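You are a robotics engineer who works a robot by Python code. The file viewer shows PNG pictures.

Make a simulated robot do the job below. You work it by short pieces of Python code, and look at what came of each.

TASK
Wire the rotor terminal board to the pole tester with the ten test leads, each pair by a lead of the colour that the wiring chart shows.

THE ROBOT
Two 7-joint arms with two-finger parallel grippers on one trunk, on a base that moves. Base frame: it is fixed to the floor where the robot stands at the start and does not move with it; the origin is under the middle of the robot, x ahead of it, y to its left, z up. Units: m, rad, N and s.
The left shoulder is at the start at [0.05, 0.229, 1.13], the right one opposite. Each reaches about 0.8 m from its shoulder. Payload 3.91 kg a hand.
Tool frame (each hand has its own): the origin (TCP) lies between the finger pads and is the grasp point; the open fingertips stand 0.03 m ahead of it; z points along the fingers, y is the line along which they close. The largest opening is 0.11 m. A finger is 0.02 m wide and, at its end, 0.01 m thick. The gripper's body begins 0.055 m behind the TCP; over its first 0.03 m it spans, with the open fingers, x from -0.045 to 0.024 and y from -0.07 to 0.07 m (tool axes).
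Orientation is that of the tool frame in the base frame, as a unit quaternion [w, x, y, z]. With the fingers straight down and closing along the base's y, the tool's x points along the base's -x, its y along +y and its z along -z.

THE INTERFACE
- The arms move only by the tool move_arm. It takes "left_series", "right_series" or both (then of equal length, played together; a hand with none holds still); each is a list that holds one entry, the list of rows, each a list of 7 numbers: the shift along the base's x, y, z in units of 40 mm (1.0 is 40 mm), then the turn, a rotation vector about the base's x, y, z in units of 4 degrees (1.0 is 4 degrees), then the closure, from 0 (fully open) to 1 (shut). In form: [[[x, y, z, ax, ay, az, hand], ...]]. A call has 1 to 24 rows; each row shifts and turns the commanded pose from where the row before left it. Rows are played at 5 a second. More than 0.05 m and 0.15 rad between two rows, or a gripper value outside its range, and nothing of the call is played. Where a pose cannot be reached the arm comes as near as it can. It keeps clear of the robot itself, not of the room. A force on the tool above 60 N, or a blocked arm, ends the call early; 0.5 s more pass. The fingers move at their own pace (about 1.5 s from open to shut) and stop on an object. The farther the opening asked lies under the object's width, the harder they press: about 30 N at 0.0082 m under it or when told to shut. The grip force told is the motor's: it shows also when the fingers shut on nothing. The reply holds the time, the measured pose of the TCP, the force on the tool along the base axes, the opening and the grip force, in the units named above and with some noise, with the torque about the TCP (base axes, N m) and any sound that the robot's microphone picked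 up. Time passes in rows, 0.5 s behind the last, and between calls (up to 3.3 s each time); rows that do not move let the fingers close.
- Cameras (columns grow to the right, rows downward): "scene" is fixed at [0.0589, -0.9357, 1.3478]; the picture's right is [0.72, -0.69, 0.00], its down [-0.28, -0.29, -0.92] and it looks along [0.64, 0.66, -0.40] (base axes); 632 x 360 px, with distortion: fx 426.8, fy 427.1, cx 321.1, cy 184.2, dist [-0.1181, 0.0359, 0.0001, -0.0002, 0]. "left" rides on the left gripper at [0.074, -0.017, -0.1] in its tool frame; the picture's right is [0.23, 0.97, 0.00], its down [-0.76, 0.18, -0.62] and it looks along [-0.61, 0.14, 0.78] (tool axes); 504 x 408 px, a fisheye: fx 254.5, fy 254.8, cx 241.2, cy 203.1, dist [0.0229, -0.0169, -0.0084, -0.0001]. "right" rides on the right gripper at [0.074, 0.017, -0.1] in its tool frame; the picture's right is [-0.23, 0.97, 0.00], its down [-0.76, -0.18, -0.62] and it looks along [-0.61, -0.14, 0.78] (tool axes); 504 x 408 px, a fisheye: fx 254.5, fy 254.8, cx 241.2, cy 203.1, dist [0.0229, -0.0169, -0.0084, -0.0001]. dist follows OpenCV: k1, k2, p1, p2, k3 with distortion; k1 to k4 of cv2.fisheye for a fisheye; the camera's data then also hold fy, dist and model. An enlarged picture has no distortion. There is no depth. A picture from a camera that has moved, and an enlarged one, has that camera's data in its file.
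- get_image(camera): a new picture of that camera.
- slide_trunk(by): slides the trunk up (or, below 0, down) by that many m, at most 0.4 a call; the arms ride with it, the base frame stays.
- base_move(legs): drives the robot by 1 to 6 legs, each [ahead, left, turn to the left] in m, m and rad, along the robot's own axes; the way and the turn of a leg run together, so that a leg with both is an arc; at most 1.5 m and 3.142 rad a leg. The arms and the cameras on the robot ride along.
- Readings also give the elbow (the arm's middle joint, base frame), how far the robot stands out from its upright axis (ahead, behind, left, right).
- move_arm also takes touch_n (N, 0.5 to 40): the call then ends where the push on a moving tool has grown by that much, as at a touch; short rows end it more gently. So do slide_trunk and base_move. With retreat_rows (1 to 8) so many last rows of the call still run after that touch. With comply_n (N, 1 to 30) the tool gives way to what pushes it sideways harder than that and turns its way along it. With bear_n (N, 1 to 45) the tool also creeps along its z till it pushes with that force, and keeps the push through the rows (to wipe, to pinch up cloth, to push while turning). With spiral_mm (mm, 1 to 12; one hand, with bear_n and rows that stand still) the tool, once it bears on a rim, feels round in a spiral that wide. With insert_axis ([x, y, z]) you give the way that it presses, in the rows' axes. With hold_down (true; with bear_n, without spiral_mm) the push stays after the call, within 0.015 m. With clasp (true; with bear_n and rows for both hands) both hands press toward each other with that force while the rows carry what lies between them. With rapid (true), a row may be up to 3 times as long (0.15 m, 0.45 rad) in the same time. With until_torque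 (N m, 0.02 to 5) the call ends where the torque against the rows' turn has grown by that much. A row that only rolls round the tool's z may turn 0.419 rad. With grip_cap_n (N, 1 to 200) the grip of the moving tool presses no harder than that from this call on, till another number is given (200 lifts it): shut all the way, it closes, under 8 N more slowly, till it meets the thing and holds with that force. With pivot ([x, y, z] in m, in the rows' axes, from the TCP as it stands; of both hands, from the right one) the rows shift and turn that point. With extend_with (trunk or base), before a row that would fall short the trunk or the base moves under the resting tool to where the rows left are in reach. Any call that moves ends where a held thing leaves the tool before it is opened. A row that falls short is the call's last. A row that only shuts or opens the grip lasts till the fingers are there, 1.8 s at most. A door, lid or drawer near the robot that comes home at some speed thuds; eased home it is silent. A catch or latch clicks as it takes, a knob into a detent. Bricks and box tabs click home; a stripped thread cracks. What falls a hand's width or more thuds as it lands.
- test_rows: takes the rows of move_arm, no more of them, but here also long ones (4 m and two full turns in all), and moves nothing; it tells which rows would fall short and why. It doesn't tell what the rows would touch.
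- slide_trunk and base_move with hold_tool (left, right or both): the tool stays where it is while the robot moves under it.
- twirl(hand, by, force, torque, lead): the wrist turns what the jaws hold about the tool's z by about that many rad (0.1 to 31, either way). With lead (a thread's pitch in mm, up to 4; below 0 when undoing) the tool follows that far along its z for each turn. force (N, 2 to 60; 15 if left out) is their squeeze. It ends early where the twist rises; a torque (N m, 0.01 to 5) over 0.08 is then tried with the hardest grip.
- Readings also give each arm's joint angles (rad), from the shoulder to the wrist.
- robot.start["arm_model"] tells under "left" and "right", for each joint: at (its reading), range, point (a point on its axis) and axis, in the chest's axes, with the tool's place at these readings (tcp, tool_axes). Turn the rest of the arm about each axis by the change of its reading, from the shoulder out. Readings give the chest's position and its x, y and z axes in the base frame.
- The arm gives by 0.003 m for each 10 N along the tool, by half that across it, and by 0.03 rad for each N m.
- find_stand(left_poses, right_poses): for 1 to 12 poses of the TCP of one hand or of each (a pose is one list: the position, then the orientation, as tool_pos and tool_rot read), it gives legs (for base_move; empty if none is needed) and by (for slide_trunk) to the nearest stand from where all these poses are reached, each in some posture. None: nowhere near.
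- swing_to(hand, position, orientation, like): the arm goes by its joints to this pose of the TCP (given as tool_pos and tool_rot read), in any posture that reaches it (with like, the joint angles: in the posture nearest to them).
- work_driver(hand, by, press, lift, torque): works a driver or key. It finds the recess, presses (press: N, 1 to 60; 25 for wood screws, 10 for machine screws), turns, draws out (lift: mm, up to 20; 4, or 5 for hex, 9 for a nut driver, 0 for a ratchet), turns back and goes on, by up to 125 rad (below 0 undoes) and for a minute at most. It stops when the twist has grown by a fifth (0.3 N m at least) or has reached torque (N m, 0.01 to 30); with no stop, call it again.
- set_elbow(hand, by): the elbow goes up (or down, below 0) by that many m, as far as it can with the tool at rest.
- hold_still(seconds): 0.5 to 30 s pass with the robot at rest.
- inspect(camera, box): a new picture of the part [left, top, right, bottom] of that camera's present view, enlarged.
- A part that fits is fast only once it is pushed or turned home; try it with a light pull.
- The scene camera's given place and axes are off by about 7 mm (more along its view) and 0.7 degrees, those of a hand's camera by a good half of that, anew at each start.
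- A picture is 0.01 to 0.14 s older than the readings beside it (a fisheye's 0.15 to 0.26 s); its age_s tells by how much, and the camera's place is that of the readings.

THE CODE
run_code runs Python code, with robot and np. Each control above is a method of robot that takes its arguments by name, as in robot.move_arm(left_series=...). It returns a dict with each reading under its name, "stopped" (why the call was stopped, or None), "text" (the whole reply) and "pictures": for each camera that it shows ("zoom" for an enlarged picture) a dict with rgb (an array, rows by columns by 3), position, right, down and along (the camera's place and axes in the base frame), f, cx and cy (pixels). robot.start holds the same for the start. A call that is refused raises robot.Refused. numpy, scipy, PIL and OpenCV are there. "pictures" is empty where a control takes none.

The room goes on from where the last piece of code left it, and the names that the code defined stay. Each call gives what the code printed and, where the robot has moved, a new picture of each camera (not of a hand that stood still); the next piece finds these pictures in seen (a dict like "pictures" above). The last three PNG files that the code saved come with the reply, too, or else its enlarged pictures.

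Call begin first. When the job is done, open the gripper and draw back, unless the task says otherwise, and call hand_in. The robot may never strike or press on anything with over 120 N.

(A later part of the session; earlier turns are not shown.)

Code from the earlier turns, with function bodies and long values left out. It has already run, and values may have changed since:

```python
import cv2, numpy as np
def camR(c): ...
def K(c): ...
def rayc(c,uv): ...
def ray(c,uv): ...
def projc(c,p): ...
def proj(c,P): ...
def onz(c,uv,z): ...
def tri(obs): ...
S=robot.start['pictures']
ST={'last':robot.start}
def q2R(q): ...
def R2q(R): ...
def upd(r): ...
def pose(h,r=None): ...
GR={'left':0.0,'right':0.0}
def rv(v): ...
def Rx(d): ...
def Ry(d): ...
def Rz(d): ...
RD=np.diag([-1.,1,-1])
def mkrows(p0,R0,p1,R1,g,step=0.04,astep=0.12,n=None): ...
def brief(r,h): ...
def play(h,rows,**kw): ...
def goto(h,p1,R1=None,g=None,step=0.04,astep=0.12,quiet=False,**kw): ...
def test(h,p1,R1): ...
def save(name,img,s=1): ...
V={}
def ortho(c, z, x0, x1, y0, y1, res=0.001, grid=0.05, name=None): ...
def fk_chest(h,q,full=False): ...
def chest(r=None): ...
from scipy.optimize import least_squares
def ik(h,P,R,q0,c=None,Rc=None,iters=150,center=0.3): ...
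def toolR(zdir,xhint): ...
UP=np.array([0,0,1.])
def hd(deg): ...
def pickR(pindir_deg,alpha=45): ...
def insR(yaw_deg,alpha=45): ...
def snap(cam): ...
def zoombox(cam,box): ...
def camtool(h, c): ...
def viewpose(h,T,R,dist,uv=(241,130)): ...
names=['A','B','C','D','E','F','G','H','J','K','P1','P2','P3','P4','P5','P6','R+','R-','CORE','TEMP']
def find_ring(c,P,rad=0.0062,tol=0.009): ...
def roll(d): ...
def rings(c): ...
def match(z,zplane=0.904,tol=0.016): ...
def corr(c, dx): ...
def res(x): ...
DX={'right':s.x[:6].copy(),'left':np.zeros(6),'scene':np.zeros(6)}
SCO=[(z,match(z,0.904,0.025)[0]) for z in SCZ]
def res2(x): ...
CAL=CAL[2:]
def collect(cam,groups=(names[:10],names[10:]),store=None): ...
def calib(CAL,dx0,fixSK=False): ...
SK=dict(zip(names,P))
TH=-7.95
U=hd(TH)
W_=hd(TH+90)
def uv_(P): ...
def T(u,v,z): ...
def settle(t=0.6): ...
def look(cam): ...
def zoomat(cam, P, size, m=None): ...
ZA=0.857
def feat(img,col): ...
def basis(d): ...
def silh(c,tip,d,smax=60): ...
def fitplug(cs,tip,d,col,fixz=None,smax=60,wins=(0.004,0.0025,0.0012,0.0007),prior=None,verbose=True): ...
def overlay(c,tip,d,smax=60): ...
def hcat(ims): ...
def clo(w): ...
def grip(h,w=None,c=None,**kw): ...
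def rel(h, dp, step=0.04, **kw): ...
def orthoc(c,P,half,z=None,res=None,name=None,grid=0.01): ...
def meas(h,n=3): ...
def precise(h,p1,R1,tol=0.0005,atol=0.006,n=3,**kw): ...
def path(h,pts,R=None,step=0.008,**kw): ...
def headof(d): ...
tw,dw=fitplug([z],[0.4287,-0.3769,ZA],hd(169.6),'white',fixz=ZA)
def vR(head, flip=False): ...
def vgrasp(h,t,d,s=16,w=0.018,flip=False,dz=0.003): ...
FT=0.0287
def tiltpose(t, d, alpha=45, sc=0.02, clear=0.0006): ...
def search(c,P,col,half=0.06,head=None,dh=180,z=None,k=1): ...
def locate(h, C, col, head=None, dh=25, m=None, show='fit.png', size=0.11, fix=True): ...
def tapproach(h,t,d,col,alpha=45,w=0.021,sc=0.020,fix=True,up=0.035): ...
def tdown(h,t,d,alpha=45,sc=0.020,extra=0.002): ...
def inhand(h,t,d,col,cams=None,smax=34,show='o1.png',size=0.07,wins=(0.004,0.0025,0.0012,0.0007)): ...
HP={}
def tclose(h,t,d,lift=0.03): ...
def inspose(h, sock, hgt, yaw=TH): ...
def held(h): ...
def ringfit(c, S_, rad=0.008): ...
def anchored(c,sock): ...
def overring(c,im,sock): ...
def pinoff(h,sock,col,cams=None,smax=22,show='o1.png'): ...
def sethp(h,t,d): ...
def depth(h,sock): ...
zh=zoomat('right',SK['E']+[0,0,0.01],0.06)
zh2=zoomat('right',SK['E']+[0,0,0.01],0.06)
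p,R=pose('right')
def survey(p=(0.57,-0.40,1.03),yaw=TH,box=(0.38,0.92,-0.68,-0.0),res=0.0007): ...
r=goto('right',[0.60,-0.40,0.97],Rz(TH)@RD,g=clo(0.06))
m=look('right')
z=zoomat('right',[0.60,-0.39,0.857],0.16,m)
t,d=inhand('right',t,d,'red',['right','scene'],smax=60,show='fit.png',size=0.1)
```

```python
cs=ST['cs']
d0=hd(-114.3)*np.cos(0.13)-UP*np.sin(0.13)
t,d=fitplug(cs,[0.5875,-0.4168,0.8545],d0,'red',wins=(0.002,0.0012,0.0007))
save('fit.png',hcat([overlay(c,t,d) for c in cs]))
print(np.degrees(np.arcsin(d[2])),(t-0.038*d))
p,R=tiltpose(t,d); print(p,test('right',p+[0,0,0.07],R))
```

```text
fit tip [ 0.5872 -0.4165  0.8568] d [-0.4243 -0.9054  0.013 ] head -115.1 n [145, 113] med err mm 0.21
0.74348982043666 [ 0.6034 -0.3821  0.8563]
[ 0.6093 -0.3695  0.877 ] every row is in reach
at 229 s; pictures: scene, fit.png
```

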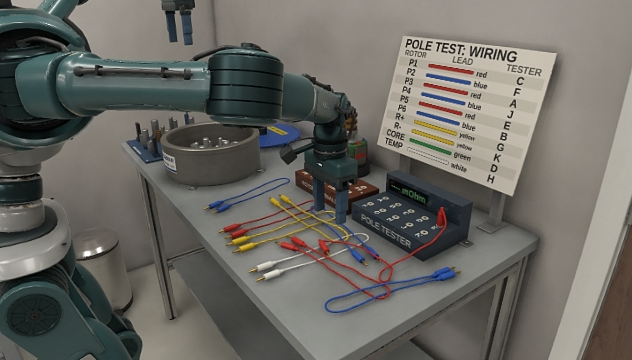

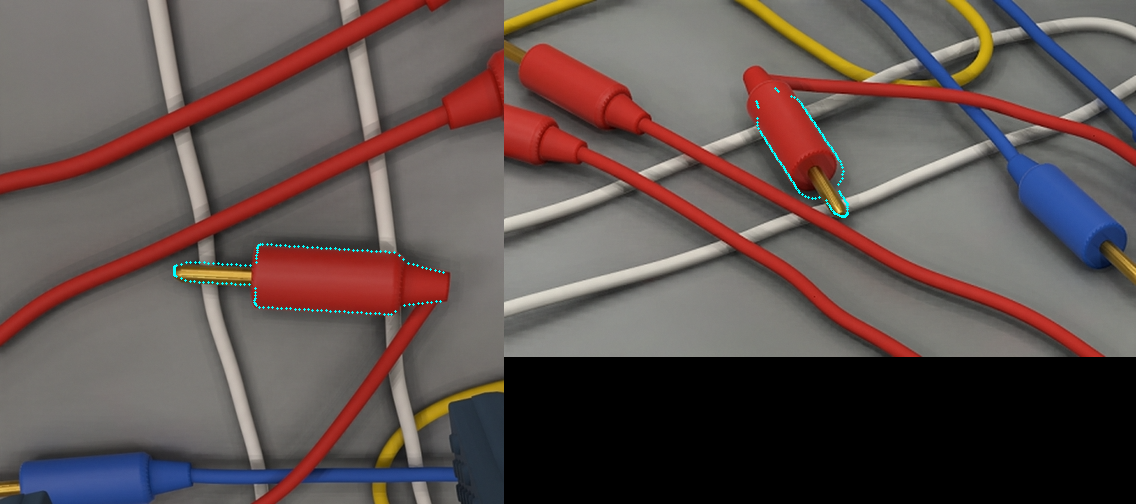

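```python
print(tri([(cs[0],(448,287)),(cs[1],(249,72))]),tri([(cs[0],(174,272)),(cs[1],(337,211))]))
SCP=[]
def addscene(t,d,col):
    z=zoomat('scene',t-0.03*d,0.16); t2,d2=fitplug([z],t,d,col,fixz=ZA,wins=(0.004,0.003,0.002,0.001,0.0007),verbose=False)
    raw=corr(z,-DX['scene']); C=t-0.03*d; C2=t2-0.03*d2
    SCP.append((raw,proj(z,C2)[0],C)); print('scene minus hand mm',((C2-C)*1000).round(1)); return overlay(z,t2,d2)
m=look('right'); ims=[]
for C,col,hh in (([0.579,-0.326],'red',90),([0.549,-0.326],'red',108),([0.627,-0.462],'blue',-108),([0.672,-0.133],'yellow',82)):
    a,b=locate('right',C,col,hh,m=m,show=None); ims.append(addscene(a,b,col))
ims.append(addscene(tw,dw,'white'))
def res2(x):
    out=[]
    for z,ob in SCO:
        cc=corr(z,x); ks=list(ob); d=ray(cc,[ob[k] for k in ks]); w=np.array([SK[k] for k in ks])-cc['position']
        out.append(np.cross(d,w).ravel()/0.0002)
    for z,uv,P in SCP:
        cc=corr(z,x); out.append(np.cross(ray(cc,uv)[0],P-cc['position'])/0.0006)
    out.append(x[:3]/0.007); out.append(x[3:6]/0.012)
    return np.concatenate(out)
s2=least_squares(res2,np.zeros(6),x_scale=0.01); print(s2.x,s2.fun[-6-3*len(SCP):-6].round(1),np.sqrt(np.mean(s2.fun[:60]**2)))
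save('o1.png',np.vstack([hcat(ims[:2]),hcat(ims[2:4])]))
```

```text
(array([ 0.6093, -0.3615,  0.8647]), [[0.6, -2.5], [1.8, -0.7]]) (array([ 0.587 , -0.4163,  0.8576]), [[0.2, -1.8], [1.4, -0.6]])
score 1.31 fit tip [ 0.5777 -0.2928  0.857 ] d [-0.0194  0.9998 -0.0005] head 91.1 n [149] med err mm 0.08
scene minus hand mm [0.  1.9 0. ]
score 1.29 fit tip [ 0.5404 -0.2946  0.857 ] d [-0.2979  0.9546 -0.0003] head 107.3 n [148] med err mm 0.05
scene minus hand mm [ 0.1  1.8 -0. ]
score 1.04 fit tip [ 0.6178 -0.4917  0.857 ] d [-0.2825 -0.9593 -0.0004] head -106.4 n [136] med err mm 0.06
scene minus hand mm [-0.2  2.2  0. ]
score 1.18 fit tip [ 0.6698 -0.1063  0.857 ] d [ 0.1869  0.9824 -0.0004] head 79.2 n [118] med err mm 0.32
scene minus hand mm [ 0.4  2.4 -0. ]
scene minus hand mm [-0.1  2.4  0. ]
[ 0.0019 -0.0026 -0.0033  0.0008  0.0014  0.0005] [-0.5 -0.  -0.5 -0.3  0.  -0.2 -1.3 -0.1 -1.6 -1.   0.1 -1.  -0.5  0.  -0.4] 0.3523621201195214
at 229 s; pictures: o1.png
```

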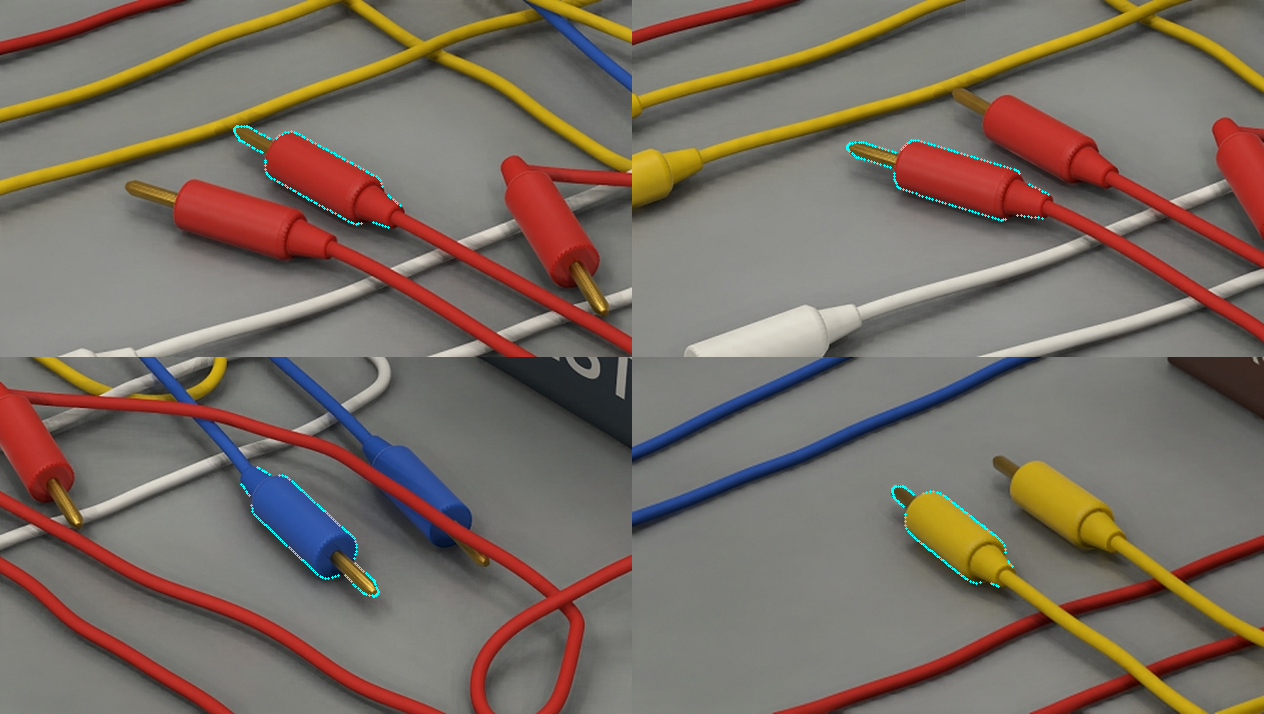

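```python
DX['scene']=s2.x
t=np.array([0.587,-0.4163,0.8568]); d=t-np.array([0.6093,-0.3615,0.864]); d/=np.linalg.norm(d)
t,d=inhand('right',t,d,'red',['right','scene'],smax=60,show='fit0.png',size=0.1,wins=(0.0015,0.001,0.0007))
tP,dP=t,d
p,R=tiltpose(t,d)
GR['right']=clo(0.03)
r=goto('right',[p[0],p[1],0.97],R); r=goto('right',p+[0,0,0.035],R,step=0.02); r=settle(); print(r['right_joint angles'])
t,d=inhand('right',t,d,'red',['right','scene'],smax=60,show='fit.png',size=0.1,wins=(0.003,0.0015,0.001,0.0007))
```

```text
fit tip [ 0.5875 -0.4168  0.856 ] d [-0.3907 -0.9168 -0.083 ] head -113.1 n [150, 129] med err mm 0.17
right t 232.5 pos [ 0.608  -0.3676  0.9729] z [-0.283 -0.651 -0.705] y [-0.918  0.396  0.003] F [0.5, 0.0, 0.2] w 0.0302 gf 0.0 stop None
right t 233.4 pos [ 0.6061 -0.3692  0.9137] z [-0.277 -0.647 -0.71 ] y [-0.92   0.392  0.002] F [-0.4, -0.2, 0.0] w 0.0302 gf 0.1 stop None
[1.478, 0.319, -2.149, 1.155, 1.403, -1.689, -0.415]
fit tip [ 0.5874 -0.414   0.8567] d [-0.36   -0.9161 -0.1767] head -111.5 n [145, 94] med err mm 0.18
at 234 s; pictures: scene, right, fit0.png, fit.png
```

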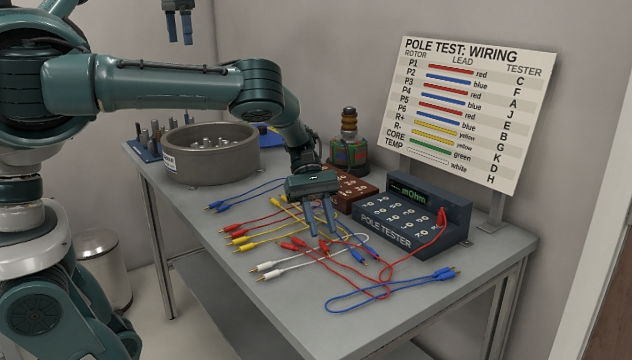

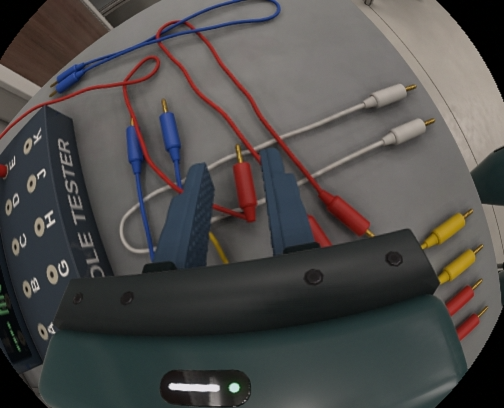

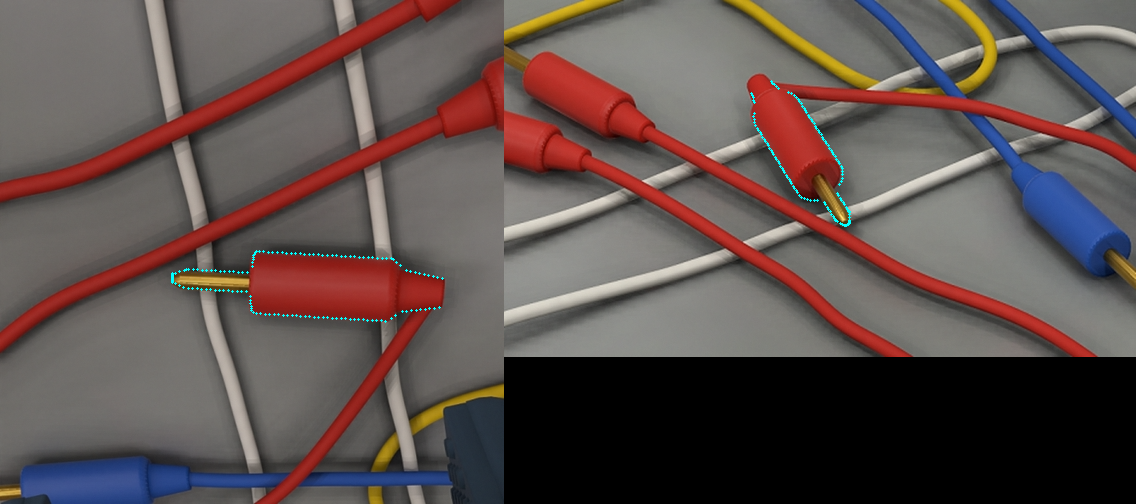

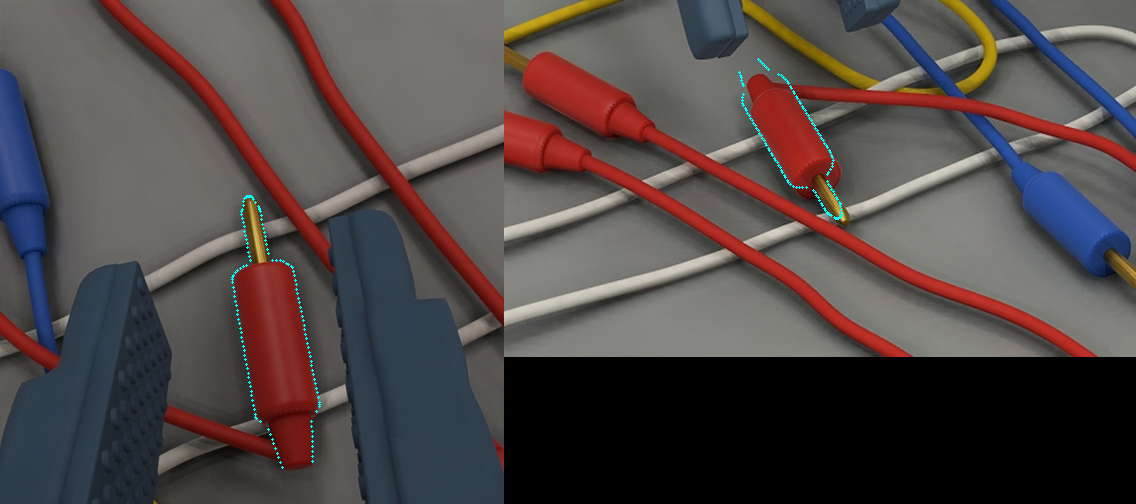

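```python
PL={'R3b':([0.579,-0.326],'red',91),'R3a':([0.550,-0.327],'red',107),'B2a':([0.627,-0.459],'blue',-106),'Wr':([0.461,-0.384],'white',170),'Wl':([0.469,-0.350],'white',169)}
PV=[]
def collectp(h,keys,store):
    m=look(h); obs={}; raw=None
    for k in keys:
        C,col,hh=PL[k]; uv=proj(m,[C[0],C[1],ZA])[0]
        if not(60<uv[0]<450 and 15<uv[1]<225): continue
        if np.hypot(uv[0]-241,uv[1]-203)>215: continue
        z=zoomat(h,np.array([C[0],C[1],ZA]),0.10,m); sc,t,d=search(z,np.array([C[0],C[1],ZA]),col,head=hh,dh=9,half=0.05)
        if sc<1.15: continue
        t,d=fitplug([z],t,d,col,fixz=ZA,wins=(0.002,0.0012,0.0007),verbose=False)
        obs[k]=(corr(z,-DX[h]),proj(z,t-0.03*d)[0]); print(k,(t-0.03*d)[:2],end=' ')
    print(); store.append(obs)
goto('right',pose('right')[0],g=clo(0.11),quiet=True); settle(1.5)
collectp('right',PL,PV)
C0=np.array([0.53,-0.37,0.857])
for R,dist,uv in [(pickR(-90),0.22,(241,110)),(Rz(-60)@RD@roll(0),0.22,(241,100)),(vR(172),0.21,(241,100)),(vR(172),0.34,(241,100)),(pickR(150),0.22,(241,110)),(pickR(90),0.22,(241,110)),(vR(-100),0.22,(241,100)),(Rz(-8)@Ry(-35)@RD,0.22,(241,100))]:
    p=viewpose('right',C0,R,dist,uv); low=p[2]+min((R@np.array([x,y,FT]))[2] for x in(-.01,.01) for y in(-.065,.065))
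    mid=np.array([*(p[:2]+pose('right')[0][:2])/2,0.98])
    tx=test('right',p,R); print(p,round(low,3),tx[:50])
    if low<0.885 or not tx.startswith('every'): continue
    goto('right',np.r_[pose('right')[0][:2],max(0.96,pose('right')[0][2])],quiet=True); goto('right',[p[0],p[1],max(p[2],0.96)],R,quiet=True); goto('right',p,R,quiet=True); settle(1.0)
    collectp('right',PL,PV)
```

```text
[ 0.5311 -0.2871  0.9287] 0.901 every row is in reach
R3b [ 0.5784 -0.3211] R3a [ 0.5496 -0.3216] 
[ 0.5354 -0.3853  0.9688] 0.94 every row is in reach
R3b [ 0.5781 -0.3232] R3a [ 0.5492 -0.3236] 
[ 0.5478 -0.3761  0.9592] 0.93 every row is in reach
R3b [ 0.5783 -0.3217] R3a [ 0.5491 -0.3222] B2a [ 0.6265 -0.4628] 
[ 0.5154 -0.3636  1.0845] 1.056 every row is in reach
R3b [ 0.5793 -0.3223] R3a [ 0.5505 -0.3227] B2a [ 0.6272 -0.4619] 
[ 0.6013 -0.4124  0.9287] 0.901 right hand would fall short: row 12 (row 12: joint
[ 0.5289 -0.4529  0.9287] 0.901 every row is in reach
R3b [ 0.5778 -0.3245] R3a [ 0.5491 -0.325 ] 
[ 0.5357 -0.3548  0.9688] 0.94 every row is in reach
R3b [ 0.5781 -0.3208] R3a [ 0.5491 -0.3214] B2a [ 0.6258 -0.4612] Wl [ 0.4637 -0.3486] 
[ 0.479  -0.3658  0.9577] 0.928 every row is in reach
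R3b [ 0.5788 -0.3219] R3a [ 0.5496 -0.3223] B2a [ 0.6268 -0.4627]
at 273 s; pictures: scene, right, 486_zoom.png, 487_zoom.png, 488_zoom.png
```

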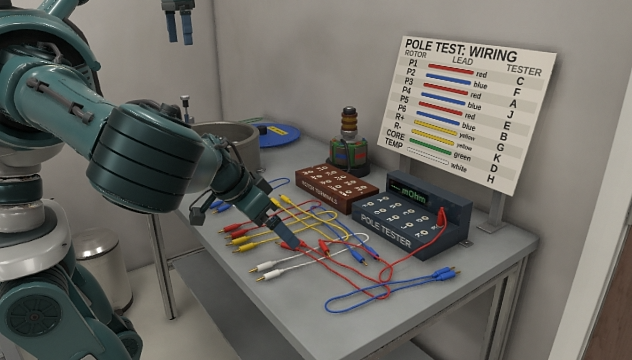

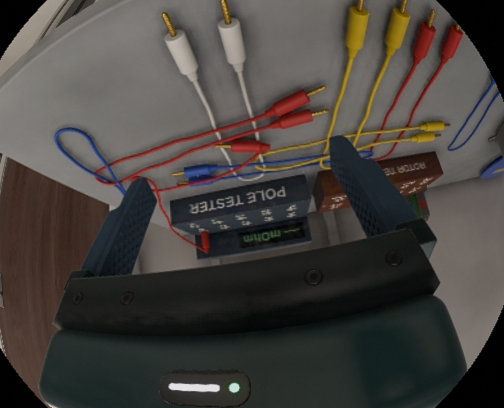

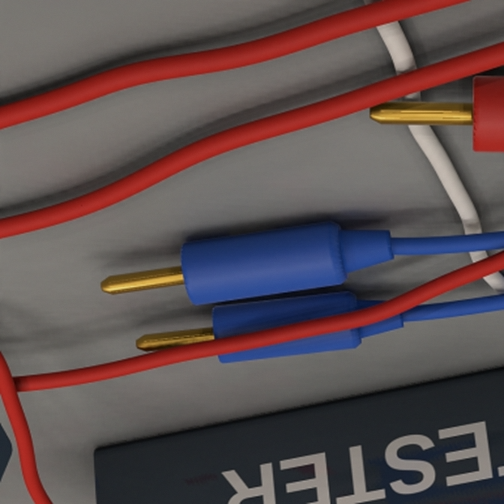

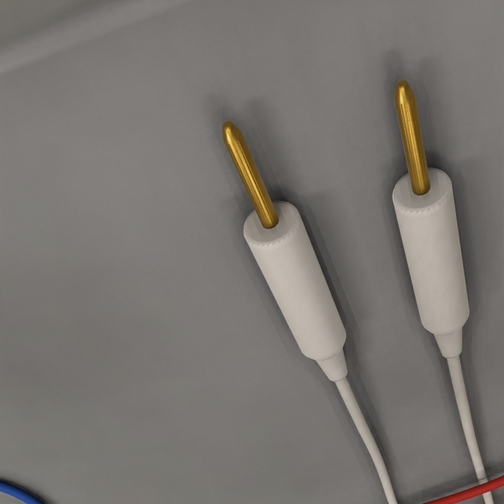

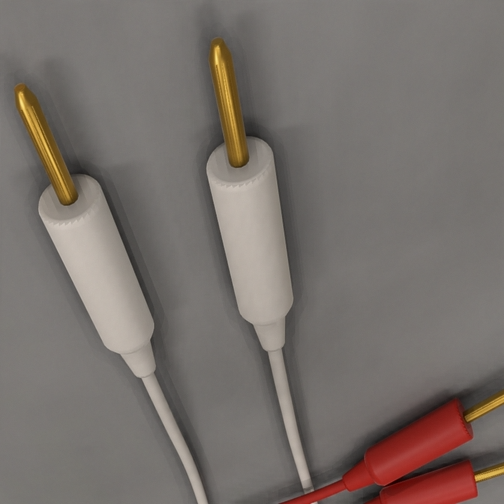

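```python
def gridP(g):
    P=[]
    for b in (0,1):
        o=np.array([g[b*3],g[b*3+1],g[6]]); a=np.degrees(g[b*3+2])
        for row in (0,1):
            for j in range(5): P.append(o-row*0.05*hd(a)-j*0.042*hd(a+90))
    return np.array(P)
PV2=[o for o in PV if o]; keys=['R3b','R3a','B2a']; nv=len(CAL)//2; npv=len(PV2)
def fb(x):
    P=gridP(x[6:13]); Q=np.c_[x[13:19].reshape(3,2),np.full(3,x[19])]; E=x[26:].reshape(-1,6); out=[]
    for i,(z,ob) in enumerate(CAL):
        if not ob: continue
        cc=corr(z,x[:6]+E[i//2]); ks=list(ob); PP=P[[names.index(k) for k in ks]]
        out.append(np.cross(ray(cc,[ob[k] for k in ks]),PP-cc['position']).ravel()/0.00015)
    for i,o in enumerate(PV2):
        for k,(z,uv) in o.items():
            if k in keys:
                cc=corr(z,x[:6]+E[nv+i]); out.append(np.cross(ray(cc,uv)[0],Q[keys.index(k)]-cc['position'])/0.00015)
    for z,ob in SCO:
        cc=corr(z,x[20:26]); ks=list(ob); out.append(np.cross(ray(cc,[ob[k] for k in ks]),P[[names.index(k) for k in ks]]-cc['position']).ravel()/0.0001)
    for j in range(3):
        z,uv,_=SCP[j]; cc=corr(z,x[20:26]); out.append(np.cross(ray(cc,uv)[0],Q[j]-cc['position'])/0.0003)
    out+=[E[:,:3].ravel()/0.0004,E[:,3:].ravel()/0.0015,x[:3]/0.004,x[3:6]/0.007,x[20:23]/0.007,x[23:26]/0.012]
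    return np.concatenate(out)
x0=np.r_[DX['right'],SK['A'][:2],-0.1387,SK['P1'][:2],-0.1387,0.8967,0.578,-0.322,0.549,-0.3225,0.6265,-0.462,ZA,DX['scene'],np.zeros(6*(nv+npv))]
sb=least_squares(fb,x0,loss='soft_l1',x_scale=0.001)
print('old',DX['right'],'\nnew',sb.x[:6],'\ngrid',sb.x[6:13],x0[6:13],'\nplugs',sb.x[13:20],'\nscene',sb.x[20:26],'rms',np.sqrt(np.mean(sb.fun**2)))
print((sb.x[26:].reshape(-1,6)*1000).round(1))
```

```text
old [ 0.0011  0.0025  0.0009 -0.007  -0.0037  0.0044] 
new [ 0.0015  0.0024  0.0021 -0.0075 -0.0032  0.0036] 
grid [ 0.8217 -0.3731 -0.1378  0.8561 -0.1255 -0.138   0.8955] [ 0.8217 -0.3731 -0.1387  0.8562 -0.1255 -0.1387  0.8967] 
plugs [ 0.5776 -0.3221  0.5487 -0.3226  0.6253 -0.4617  0.8567] 
scene [ 0.0013 -0.0026 -0.0002 -0.0001  0.005  -0.0007] rms 0.38521948145862295
[[-0.3  0.1 -0.3  0.7 -0.9  0.3]
 [-0.3  0.   0.7 -0.4  0.2  2.6]
 [ 0.2 -0.2 -0.4 -0.2 -0.6 -2.6]
 [ 0.5 -0.1  0.   0.7  1.  -0.4]
 [ 0.1 -0.1  0.4 -1.1 -1.1  0.8]
 [ 0.1  0.7 -0.2  0.2 -0.3 -0.4]
 [-0.5 -0.1  0.3  1.4 -0.1 -0. ]
 [-0.1  0.4 -0.3 -1.3 -0.7  0.2]
 [-0.2 -0.1 -0.9  0.1 -1.  -0.3]
 [-0.1  0.5  0.  -0.9 -0.2 -0.6]
 [ 0.2  0.2 -0.  -0.5  0.7 -0.2]
 [-0.7 -0.2  0.8 -0.2 -0.   0.3]
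 [ 0.6  0.  -0.4  0.4  0.8  0.9]
 [ 0.6 -0.2  0.1  0.6  1.8  0.1]
 [ 0.1 -0.   0.1  0.1  0.6 -0.2]
 [-0.2 -0.1  0.2 -0.  -0.1  0. ]]
at 273 s; pictures: none, as the robot has not moved
```

```python
DX['right']=sb.x[:6].copy(); DX['scene']=sb.x[20:26].copy(); SK=dict(zip(names,gridP(sb.x[6:13]))); ZA=0.8566; ZT=0.850; FT=0.0292
t,d=tP.copy(),dP.copy()
p,R=tiltpose(t,d)
goto('right',[0.55,-0.37,1.0],vR(-160),g=clo(0.03),quiet=True)
r=goto('right',[p[0],p[1],0.97],R,quiet=True); r=goto('right',p+[0,0,0.035],R,step=0.02); r=settle(); print(r['right_joint angles'])
t,d=inhand('right',t,d,'red',['right','scene'],smax=60,show='fit.png',size=0.1,wins=(0.003,0.0015,0.001,0.0007))
GR['right']=clo(0.019)
r=tdown('right',t,d,extra=0.0)
zs=zoomat('scene',t-0.034*d,0.14); zh=zoomat('right',t-0.03*d,0.08)
save('o1.png',hcat([zs['rgb'],zh['rgb']]))
```

```text
right t 278.1 pos [ 0.6087 -0.3694  0.9159] z [-0.276 -0.649 -0.709] y [-0.919  0.393 -0.002] F [0.5, 0.4, 0.5] w 0.0294 gf 0.1 stop None
[1.398, 0.358, -1.986, 1.15, 1.265, -1.777, -0.436]
fit tip [ 0.5871 -0.4161  0.8551] d [-0.3735 -0.9204 -0.1158] head -112.1 n [147, 130] med err mm 0.10
precise 1 err mm [-0.9 -0.6  0.8] deg 0.38
no touch dz mm -0.4 F [-0.1, 1.2, 0.0]
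at 286 s; pictures: scene, right, fit.png, o1.png
```

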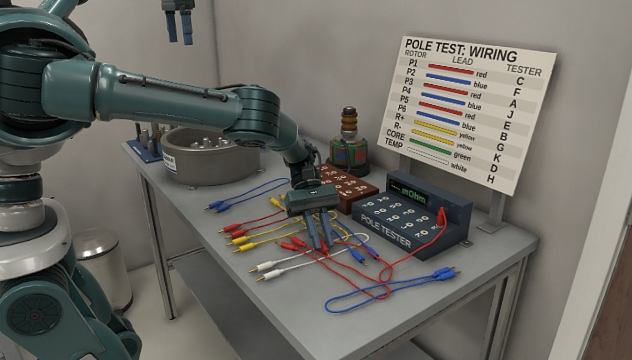

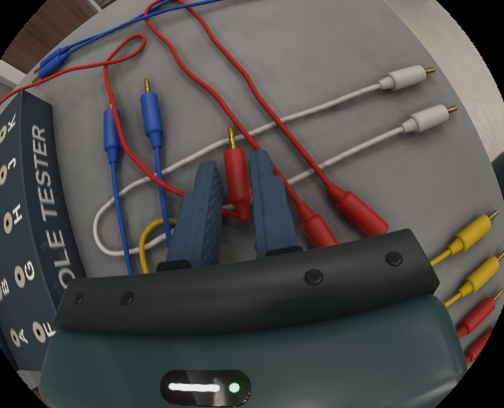

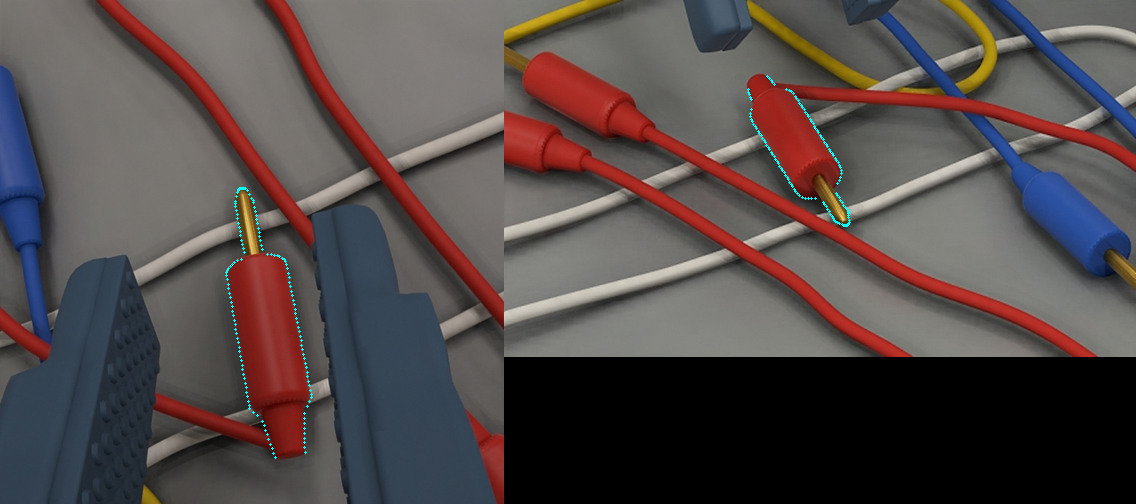

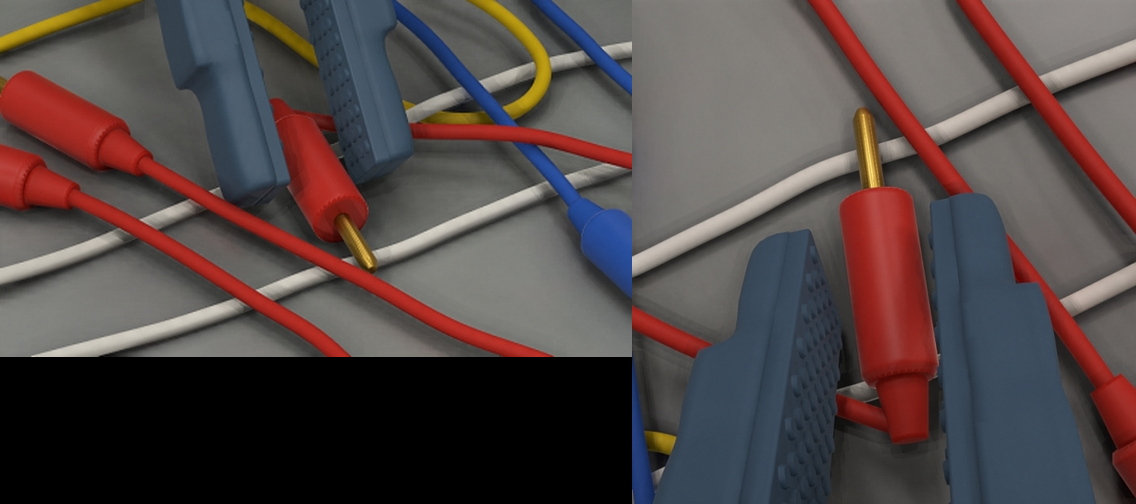

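```python
t,d=tclose('right',t,d,lift=0.05)
z=zoombox('scene',[340,140,540,265]); z=corr(z,DX['scene']); save('z.png',z['rgb'],2); V['geo']=z
print('chart',tri([(S['scene'],(377,145)),(S['left'],(24,230))]))
```

```text
right t 286.9 pos [ 0.6062 -0.3694  0.8803] z [-0.265 -0.65  -0.712] y [-0.927  0.376  0.002] F [1.0, 0.1, 0.2] w 0.0111 gf 29.6 stop None
right t 289.8 pos [ 0.6058 -0.3692  0.9308] z [-0.266 -0.649 -0.713] y [-0.927  0.375  0.004] F [-0.3, -0.3, -0.8] w 0.0111 gf 29.9 stop None
expected in tool [0.0182 0.     0.0533] [0.6249 0.     0.7807]
chart (array([ 0.6574, -0.448 ,  1.0631]), [[-7.5, 14.6], [-5.4, 14.0]])
at 290 s; pictures: scene, right, z.png
```

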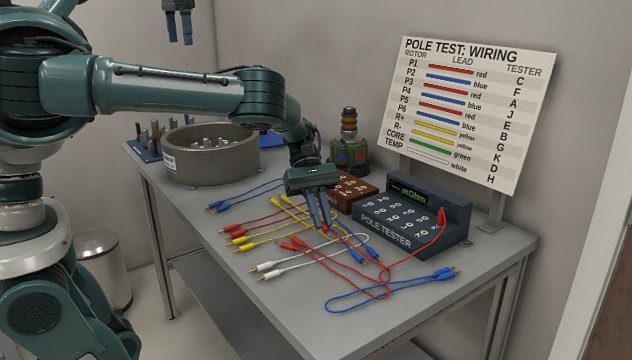

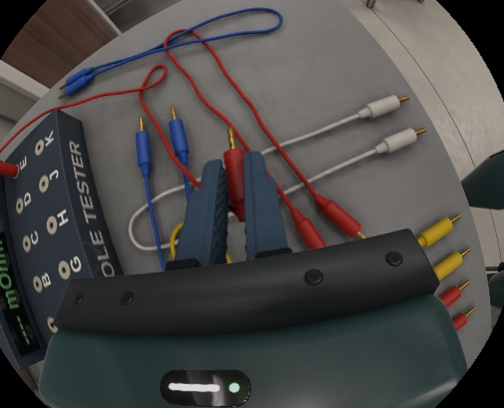

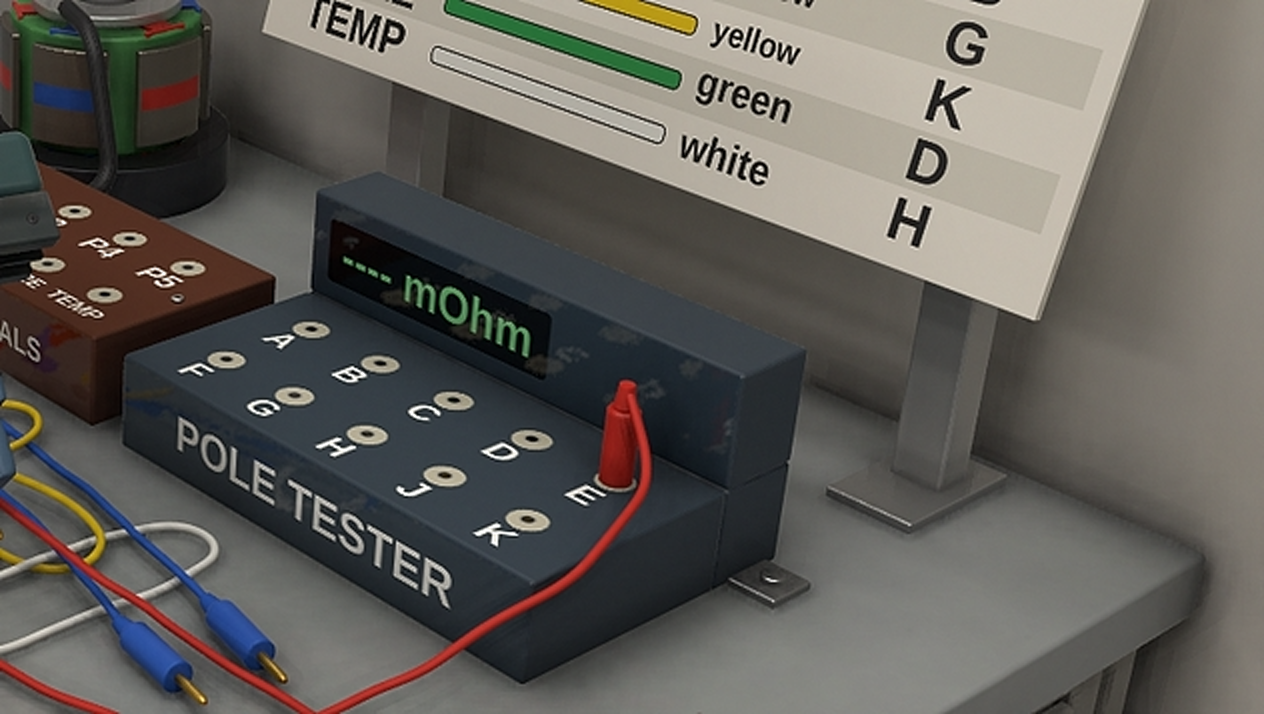

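```python
z=V['geo']
def onpl(c,uv,n,val):
    d=ray(c,uv); t=(val-c['position']@n)/(d@n); return c['position']+d*t[:,None]
P=uv_(onz(z,np.array([(530,586),(124,355),(722,488),(311,292),(274,277),(90,365)])/2,0.895)); print(P)
print(uv_(onpl(z,np.array([(741,378),(806,352),(524,682)])/2,W_,P[0,1])))
print('foot',uv_(onz(z,np.array([(910,530),(1005,480),(827,495),(1203,560)])/2,0.85)))
for u in (0.97,0.99,1.01): print(u,uv_(onpl(z,np.array([(1037,320),(263,33)])/2,U,u)).round(3).tolist())
ms=look('scene')
for u in (1.01,1.04,1.07): print(u,uv_(onpl(ms,[(557,53),(403,36)],U,u)).round(3).tolist())
c=corr(dict(V['r1'],tR=Ry(-10)@RD),DX['right'])
print('rotor',uv_(tri([(ms,(349,108)),(corr(CAL[0][0],DX['right']),(0,0))])[0])*0, uv_(np.array([0.924,-0.146,1.06])), uv_(onz(z,np.array([(160,218),(228,185)])/2,0.85)))
```

```text
[[ 0.7816 -0.4552  0.895 ]
 [ 0.7839 -0.2256  0.895 ]
 [ 0.8954 -0.4511  0.895 ]
 [ 0.8938 -0.2265  0.895 ]
 [ 0.8916 -0.2044  0.895 ]
 [ 0.7661 -0.2244  0.895 ]]
[[ 0.8911 -0.4552  0.9455]
 [ 0.9308 -0.4552  0.9446]
 [ 0.7843 -0.4552  0.853 ]]
foot [[ 0.9988 -0.4719  0.85  ]
 [ 1.0681 -0.4713  0.85  ]
 [ 0.9962 -0.4343  0.85  ]
 [ 1.0723 -0.5552  0.85  ]]
0.97 [[0.97, -0.521, 0.973], [0.97, -0.107, 0.971]]
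0.99 [[0.99, -0.511, 0.963], [0.99, -0.086, 0.962]]
1.01 [[1.01, -0.501, 0.953], [1.01, -0.065, 0.952]]
1.01 [[1.01, -0.538, 1.262], [1.01, -0.141, 1.261]]
1.04 [[1.04, -0.524, 1.259], [1.04, -0.113, 1.258]]
1.07 [[1.07, -0.51, 1.256], [1.07, -0.084, 1.255]]
rotor [[ 0. -0.  0.]] [[ 0.9353 -0.0168  1.06  ]] [[ 0.9648 -0.0405  0.85  ]
 [ 1.0257 -0.0273  0.85  ]]
at 290 s; pictures: none, as the robot has not moved
```

```python
p1,R=inspose('right',T(0.78,-0.28,1.10),0); print(p1,R[:,2])
p0,R0=pose('right')
r=goto('right',p0+[0.02,0,0.07],R0,step=0.015)
print(test('right',p1,R))
r=goto('right',p1,R,step=0.012,astep=0.1); print(r['right_joint angles'])
p2,_=inspose('right',T(0.92,-0.11,1.11),0); print(test('right',p2,R))
settle(); z=zoombox('scene',[280,100,500,310])
```

```text
[ 0.7149 -0.3826  1.153 ] [ 0.6189 -0.0864 -0.7807]
right t 291.2 pos [ 0.6255 -0.3704  1.001 ] z [-0.269 -0.648 -0.713] y [-0.926  0.378  0.006] F [-1.0, -0.1, -0.5] w 0.0111 gf 30.2 stop None
every row is in reach
right t 295.4 pos [ 0.7143 -0.3794  1.1534] z [ 0.614 -0.084 -0.785] y [0.137 0.991 0.001] F [-0.8, 0.6, 0.0] w 0.0111 gf 29.8 stop None
[1.696, 0.89, -1.588, 1.637, 1.178, -1.166, 0.834]
every row is in reach
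at 296 s; pictures: scene, right, 524_zoom.png
```

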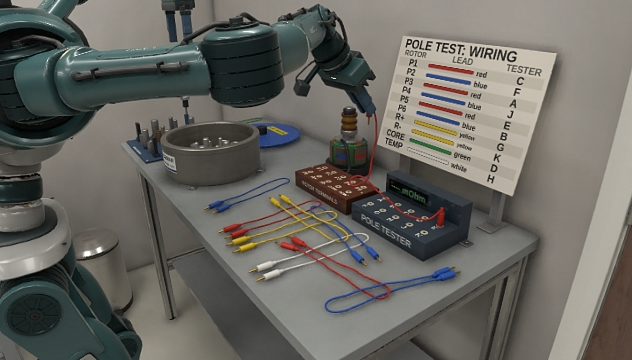

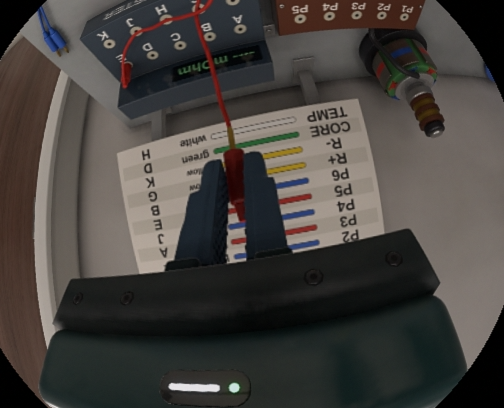

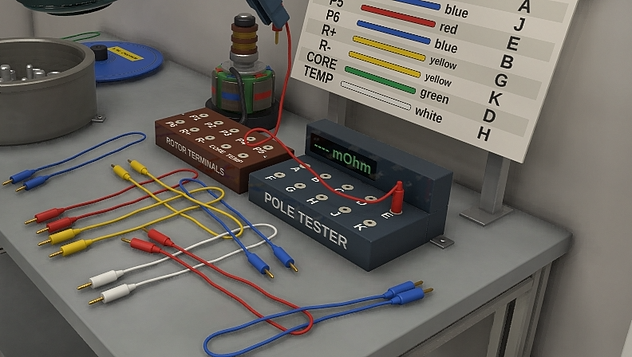

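```python
r=goto('right',p2,R,step=0.012); settle(); z=zoombox('scene',[280,80,500,270])
```

```text
right t 300.9 pos [ 0.8785 -0.2346  1.1605] z [ 0.621 -0.087 -0.779] y [0.144 0.99  0.004] F [0.4, -0.4, 0.7] w 0.0111 gf 30.1 stop None
at 302 s; pictures: scene, right, 528_zoom.png
```

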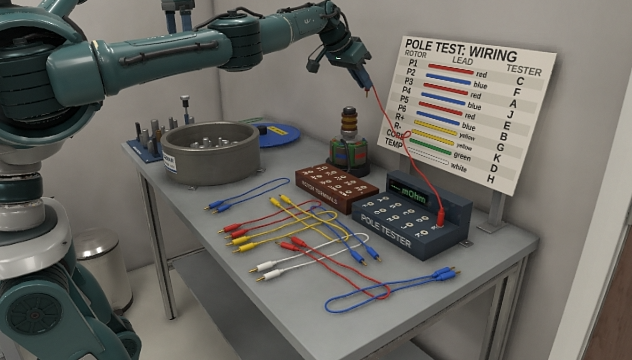

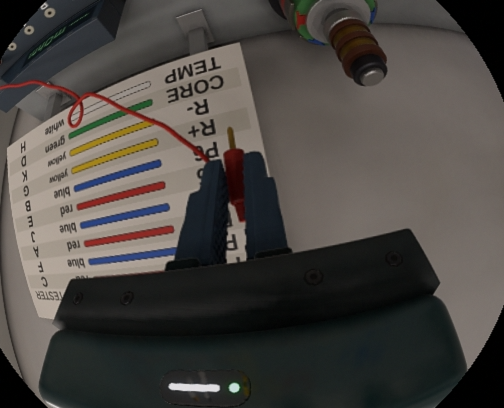

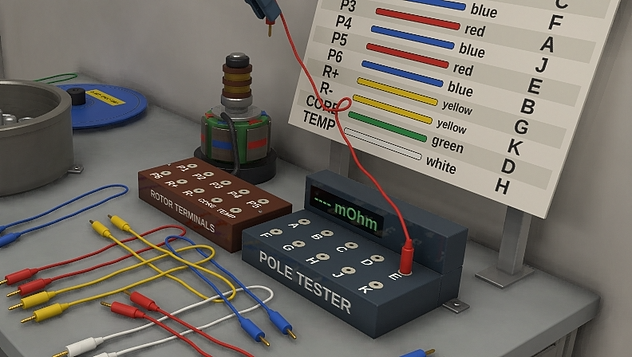

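```python
pa,_=inspose('right',T(0.952,-0.125,1.05),0); pb,_=inspose('right',T(0.952,-0.125,0.95),0); pc,_=inspose('right',T(0.93,-0.16,0.93),0); pd,_=inspose('right','P5',0.03)
print(test('right',pb,R))
r=path('right',[pa,pb],R,step=0.01); brief(r,'right'); settle(); z1=zoombox('scene',[300,120,480,250])
r=path('right',[pc,pd],R,step=0.01); settle(); brief(r,'right'); z2=zoombox('scene',[300,120,480,250])
```

```text
right hand would fall short: row 7, 8, 9, 10, 11, 12 (row 7: the arm is stretched; short by 0.005 m and 0.0 rad; no clear posture reaches the last pose from here; it does with the base 0.1 m ahead and 0.0 to the left; with extend_with the robot looks for a place from which the rows are in reach)
right t 303.2 pos [ 0.8923 -0.2456  1.1287] z [ 0.62  -0.087 -0.78 ] y [0.144 0.99  0.004] F [-0.5, -0.9, 0.1] w 0.0111 gf 29.9 stop None
right t 309.1 pos [ 0.8137 -0.2896  0.9773] z [ 0.619 -0.086 -0.781] y [ 0.138  0.99  -0.   ] F [0.1, 0.4, -0.2] w 0.0111 gf 30.2 stop None
at 310 s; pictures: scene, right, 533_zoom.png, 536_zoom.png
```

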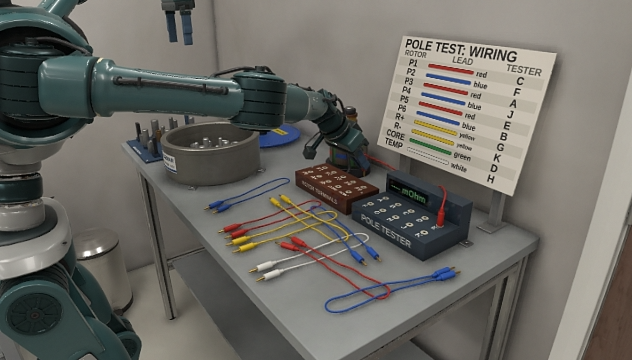

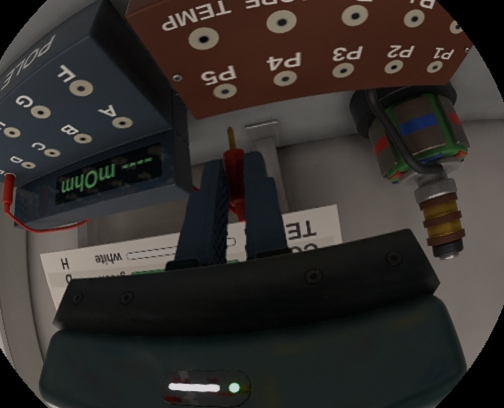

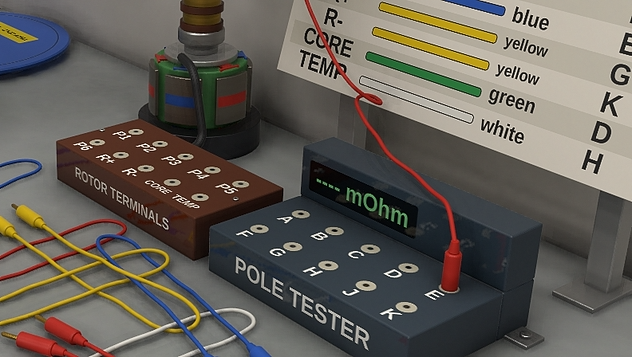

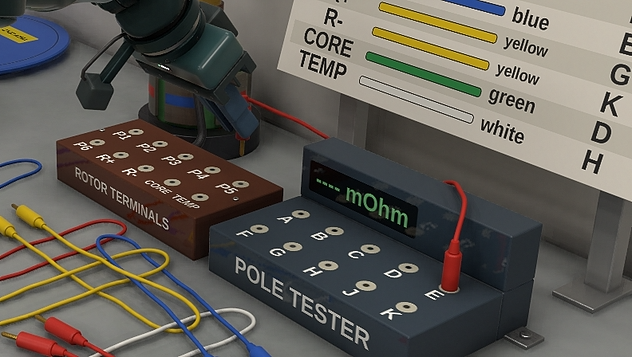

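```python
def align(h,sock,col,yaw=TH,cams=None,first=True,hgt=0.007):
    cams=cams or [h,'scene']
    if first:
        t,d=held(h); t,d=inhand(h,t,d,col,cams,smax=24,show='fit.png'); old=HP[h]; sethp(h,t,d)
        dd=HP[h][1].copy(); dd[1]=0; HP[h]=(HP[h][0],dd/np.linalg.norm(dd))
        print('in hand',HP[h],'change mm',((HP[h][0]-old[0])*1000).round(1))
        if np.linalg.norm(HP[h][0]-old[0])>0.005: print('LARGE CHANGE'); return None
    p,R=inspose(h,sock,hgt,yaw)
    r=goto(h,p,R,step=0.006,quiet=True); settle()
    for i in range(5):
        t,d=pinoff(h,sock,col,cams); e=SK[sock]-t; e[2]=0
        if np.linalg.norm(e)<0.00055 or np.linalg.norm(e)>0.006: break
        rel(h,e*0.9); settle()
    sethp(h,t,d); return np.linalg.norm(e)
e=align('right','P5','red')
```

```text
fit tip [ 0.8321 -0.2928  0.9256] d [ 0.0015  0.0027 -1.    ] head 60.9 n [74, 73] med err mm 0.15
in hand (array([ 0.0177, -0.0011,  0.0517]), array([0.6236, 0.    , 0.7817])) change mm [-0.5 -1.1 -1.6]
pin-sock mm [0.05 1.37 7.28] lean [ 0.1 -0.1] anch [[0.2, -0.6, 0.6], [-0.0, -0.1, -0.1]]
pin-sock mm [ 0.11 -0.02  7.09] lean [-0.2 -0.1] anch [[0.6, 0.8, 0.5], [-0.0, -0.1, -0.1]]
at 313 s; pictures: scene, right, fit.png, o1.png
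```

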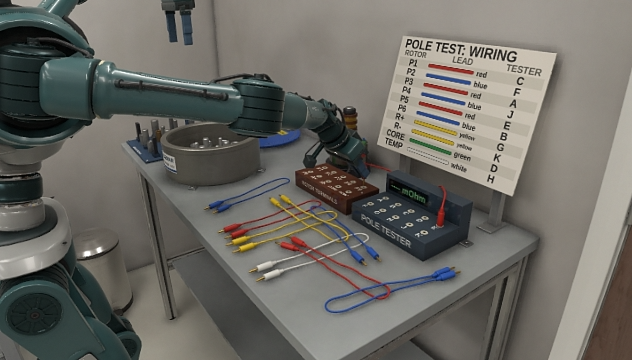

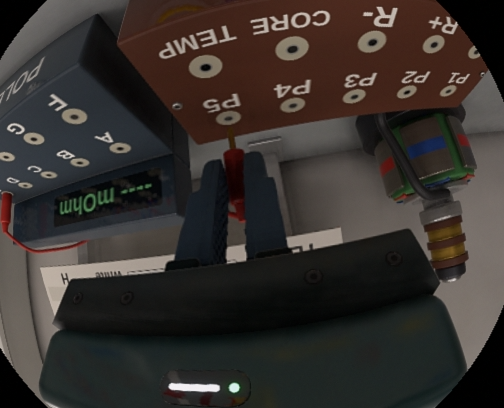

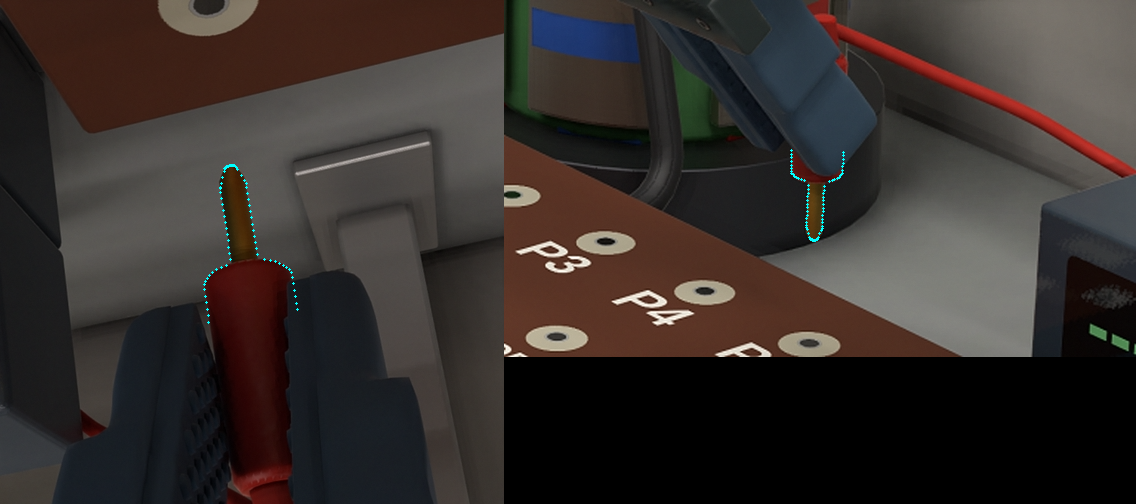

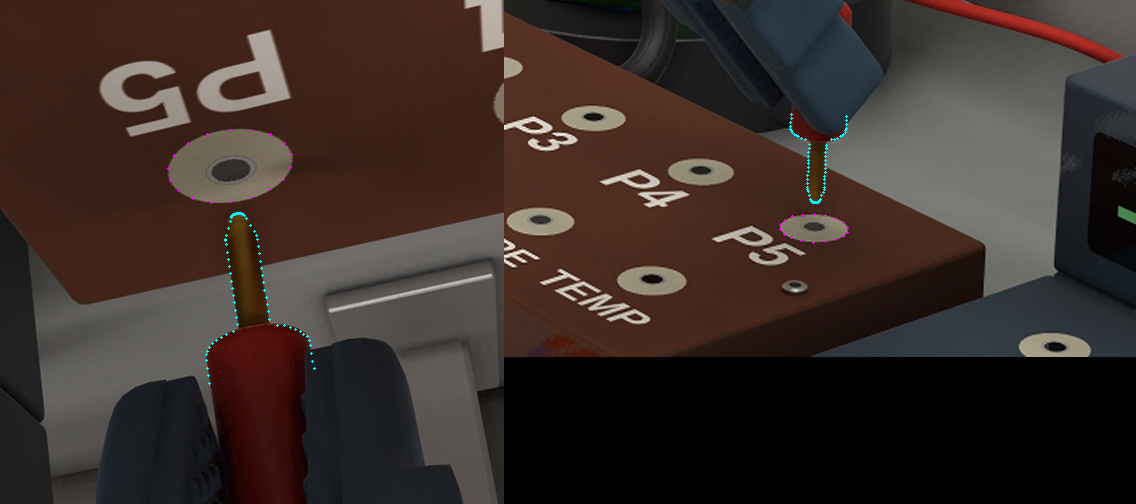

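```python
def push(h,sock,fmax=15):
    log=[]; ok=False
    for i in range(22):
        D=depth(h,sock); st=0.004 if D<-4 else (0.003 if D<15 else 0.0015)
        r=rel(h,[0,0,-st],step=0.001,touch_n=9); s_=r['stopped']; r=settle(0.5); D=depth(h,sock); F=r[h+'_force']
        log.append('%.1f/%.0f%s'%(D,F[2],'*' if s_ else ''))
        if D<2.5 and (F[2]>5 or s_): print('ON THE RIM?',log,F); return False
        if F[2]>fmax or np.hypot(F[0],F[1])>14: ok=D>16.5; break
    print('push',' '.join(log),'F',F)
    ST['zin']=zoomat(h,SK[sock]+[0,0,0.01],0.06)
    if not ok: print('NOT HOME'); save('o1.png',ST['zin']['rgb']); return False
    log=[]
    for i in range(20):
        r=rel(h,[0,0,0.002 if F[2]>6 else 0.001],step=0.001); r=settle(0.5); F=r[h+'_force']; log.append('%.1f/%.0f'%(depth(h,sock),F[2]))
        if F[2]<-1.0 or depth(h,sock)<D-0.5: break
    print('pull',' '.join(log),'F',F)
    if depth(h,sock)<D-0.5: print('CAME UP'); return False
    return True
def release(h,sock,back=0.06):
    r=grip(h,w=0.022); settle(0.5)
    p,R=pose(h); r=rel(h,-back*R[:,2],step=0.008)
    r=rel(h,-0.03*U+[0,0,0.04],step=0.02); settle(1.0)
    zs=zoomat('scene',SK[sock]+[0,0,0.015],0.15); z=zoombox('scene',[280,130,500,300])
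    save('o1.png',hcat([ST['zin']['rgb'],zs['rgb']])); save('z.png',z['rgb'])
if push('right','P5'): release('right','P5')
```

```text
push -5.6/-0 0.5/-0 3.2/-0 4.3/2 8.8/3 10.8/4 12.6/6 13.0/9 16.6/8 17.4/9 17.4/11 17.4/15 17.4/16 F [-3.4, -1.4, 16.3]
pull 17.5/14 17.5/10 17.5/8 17.5/5 17.4/3 17.5/3 17.4/2 17.5/-3 F [0.2, 1.2, -2.7]
at 343 s; pictures: scene, right, o1.png, z.png
```

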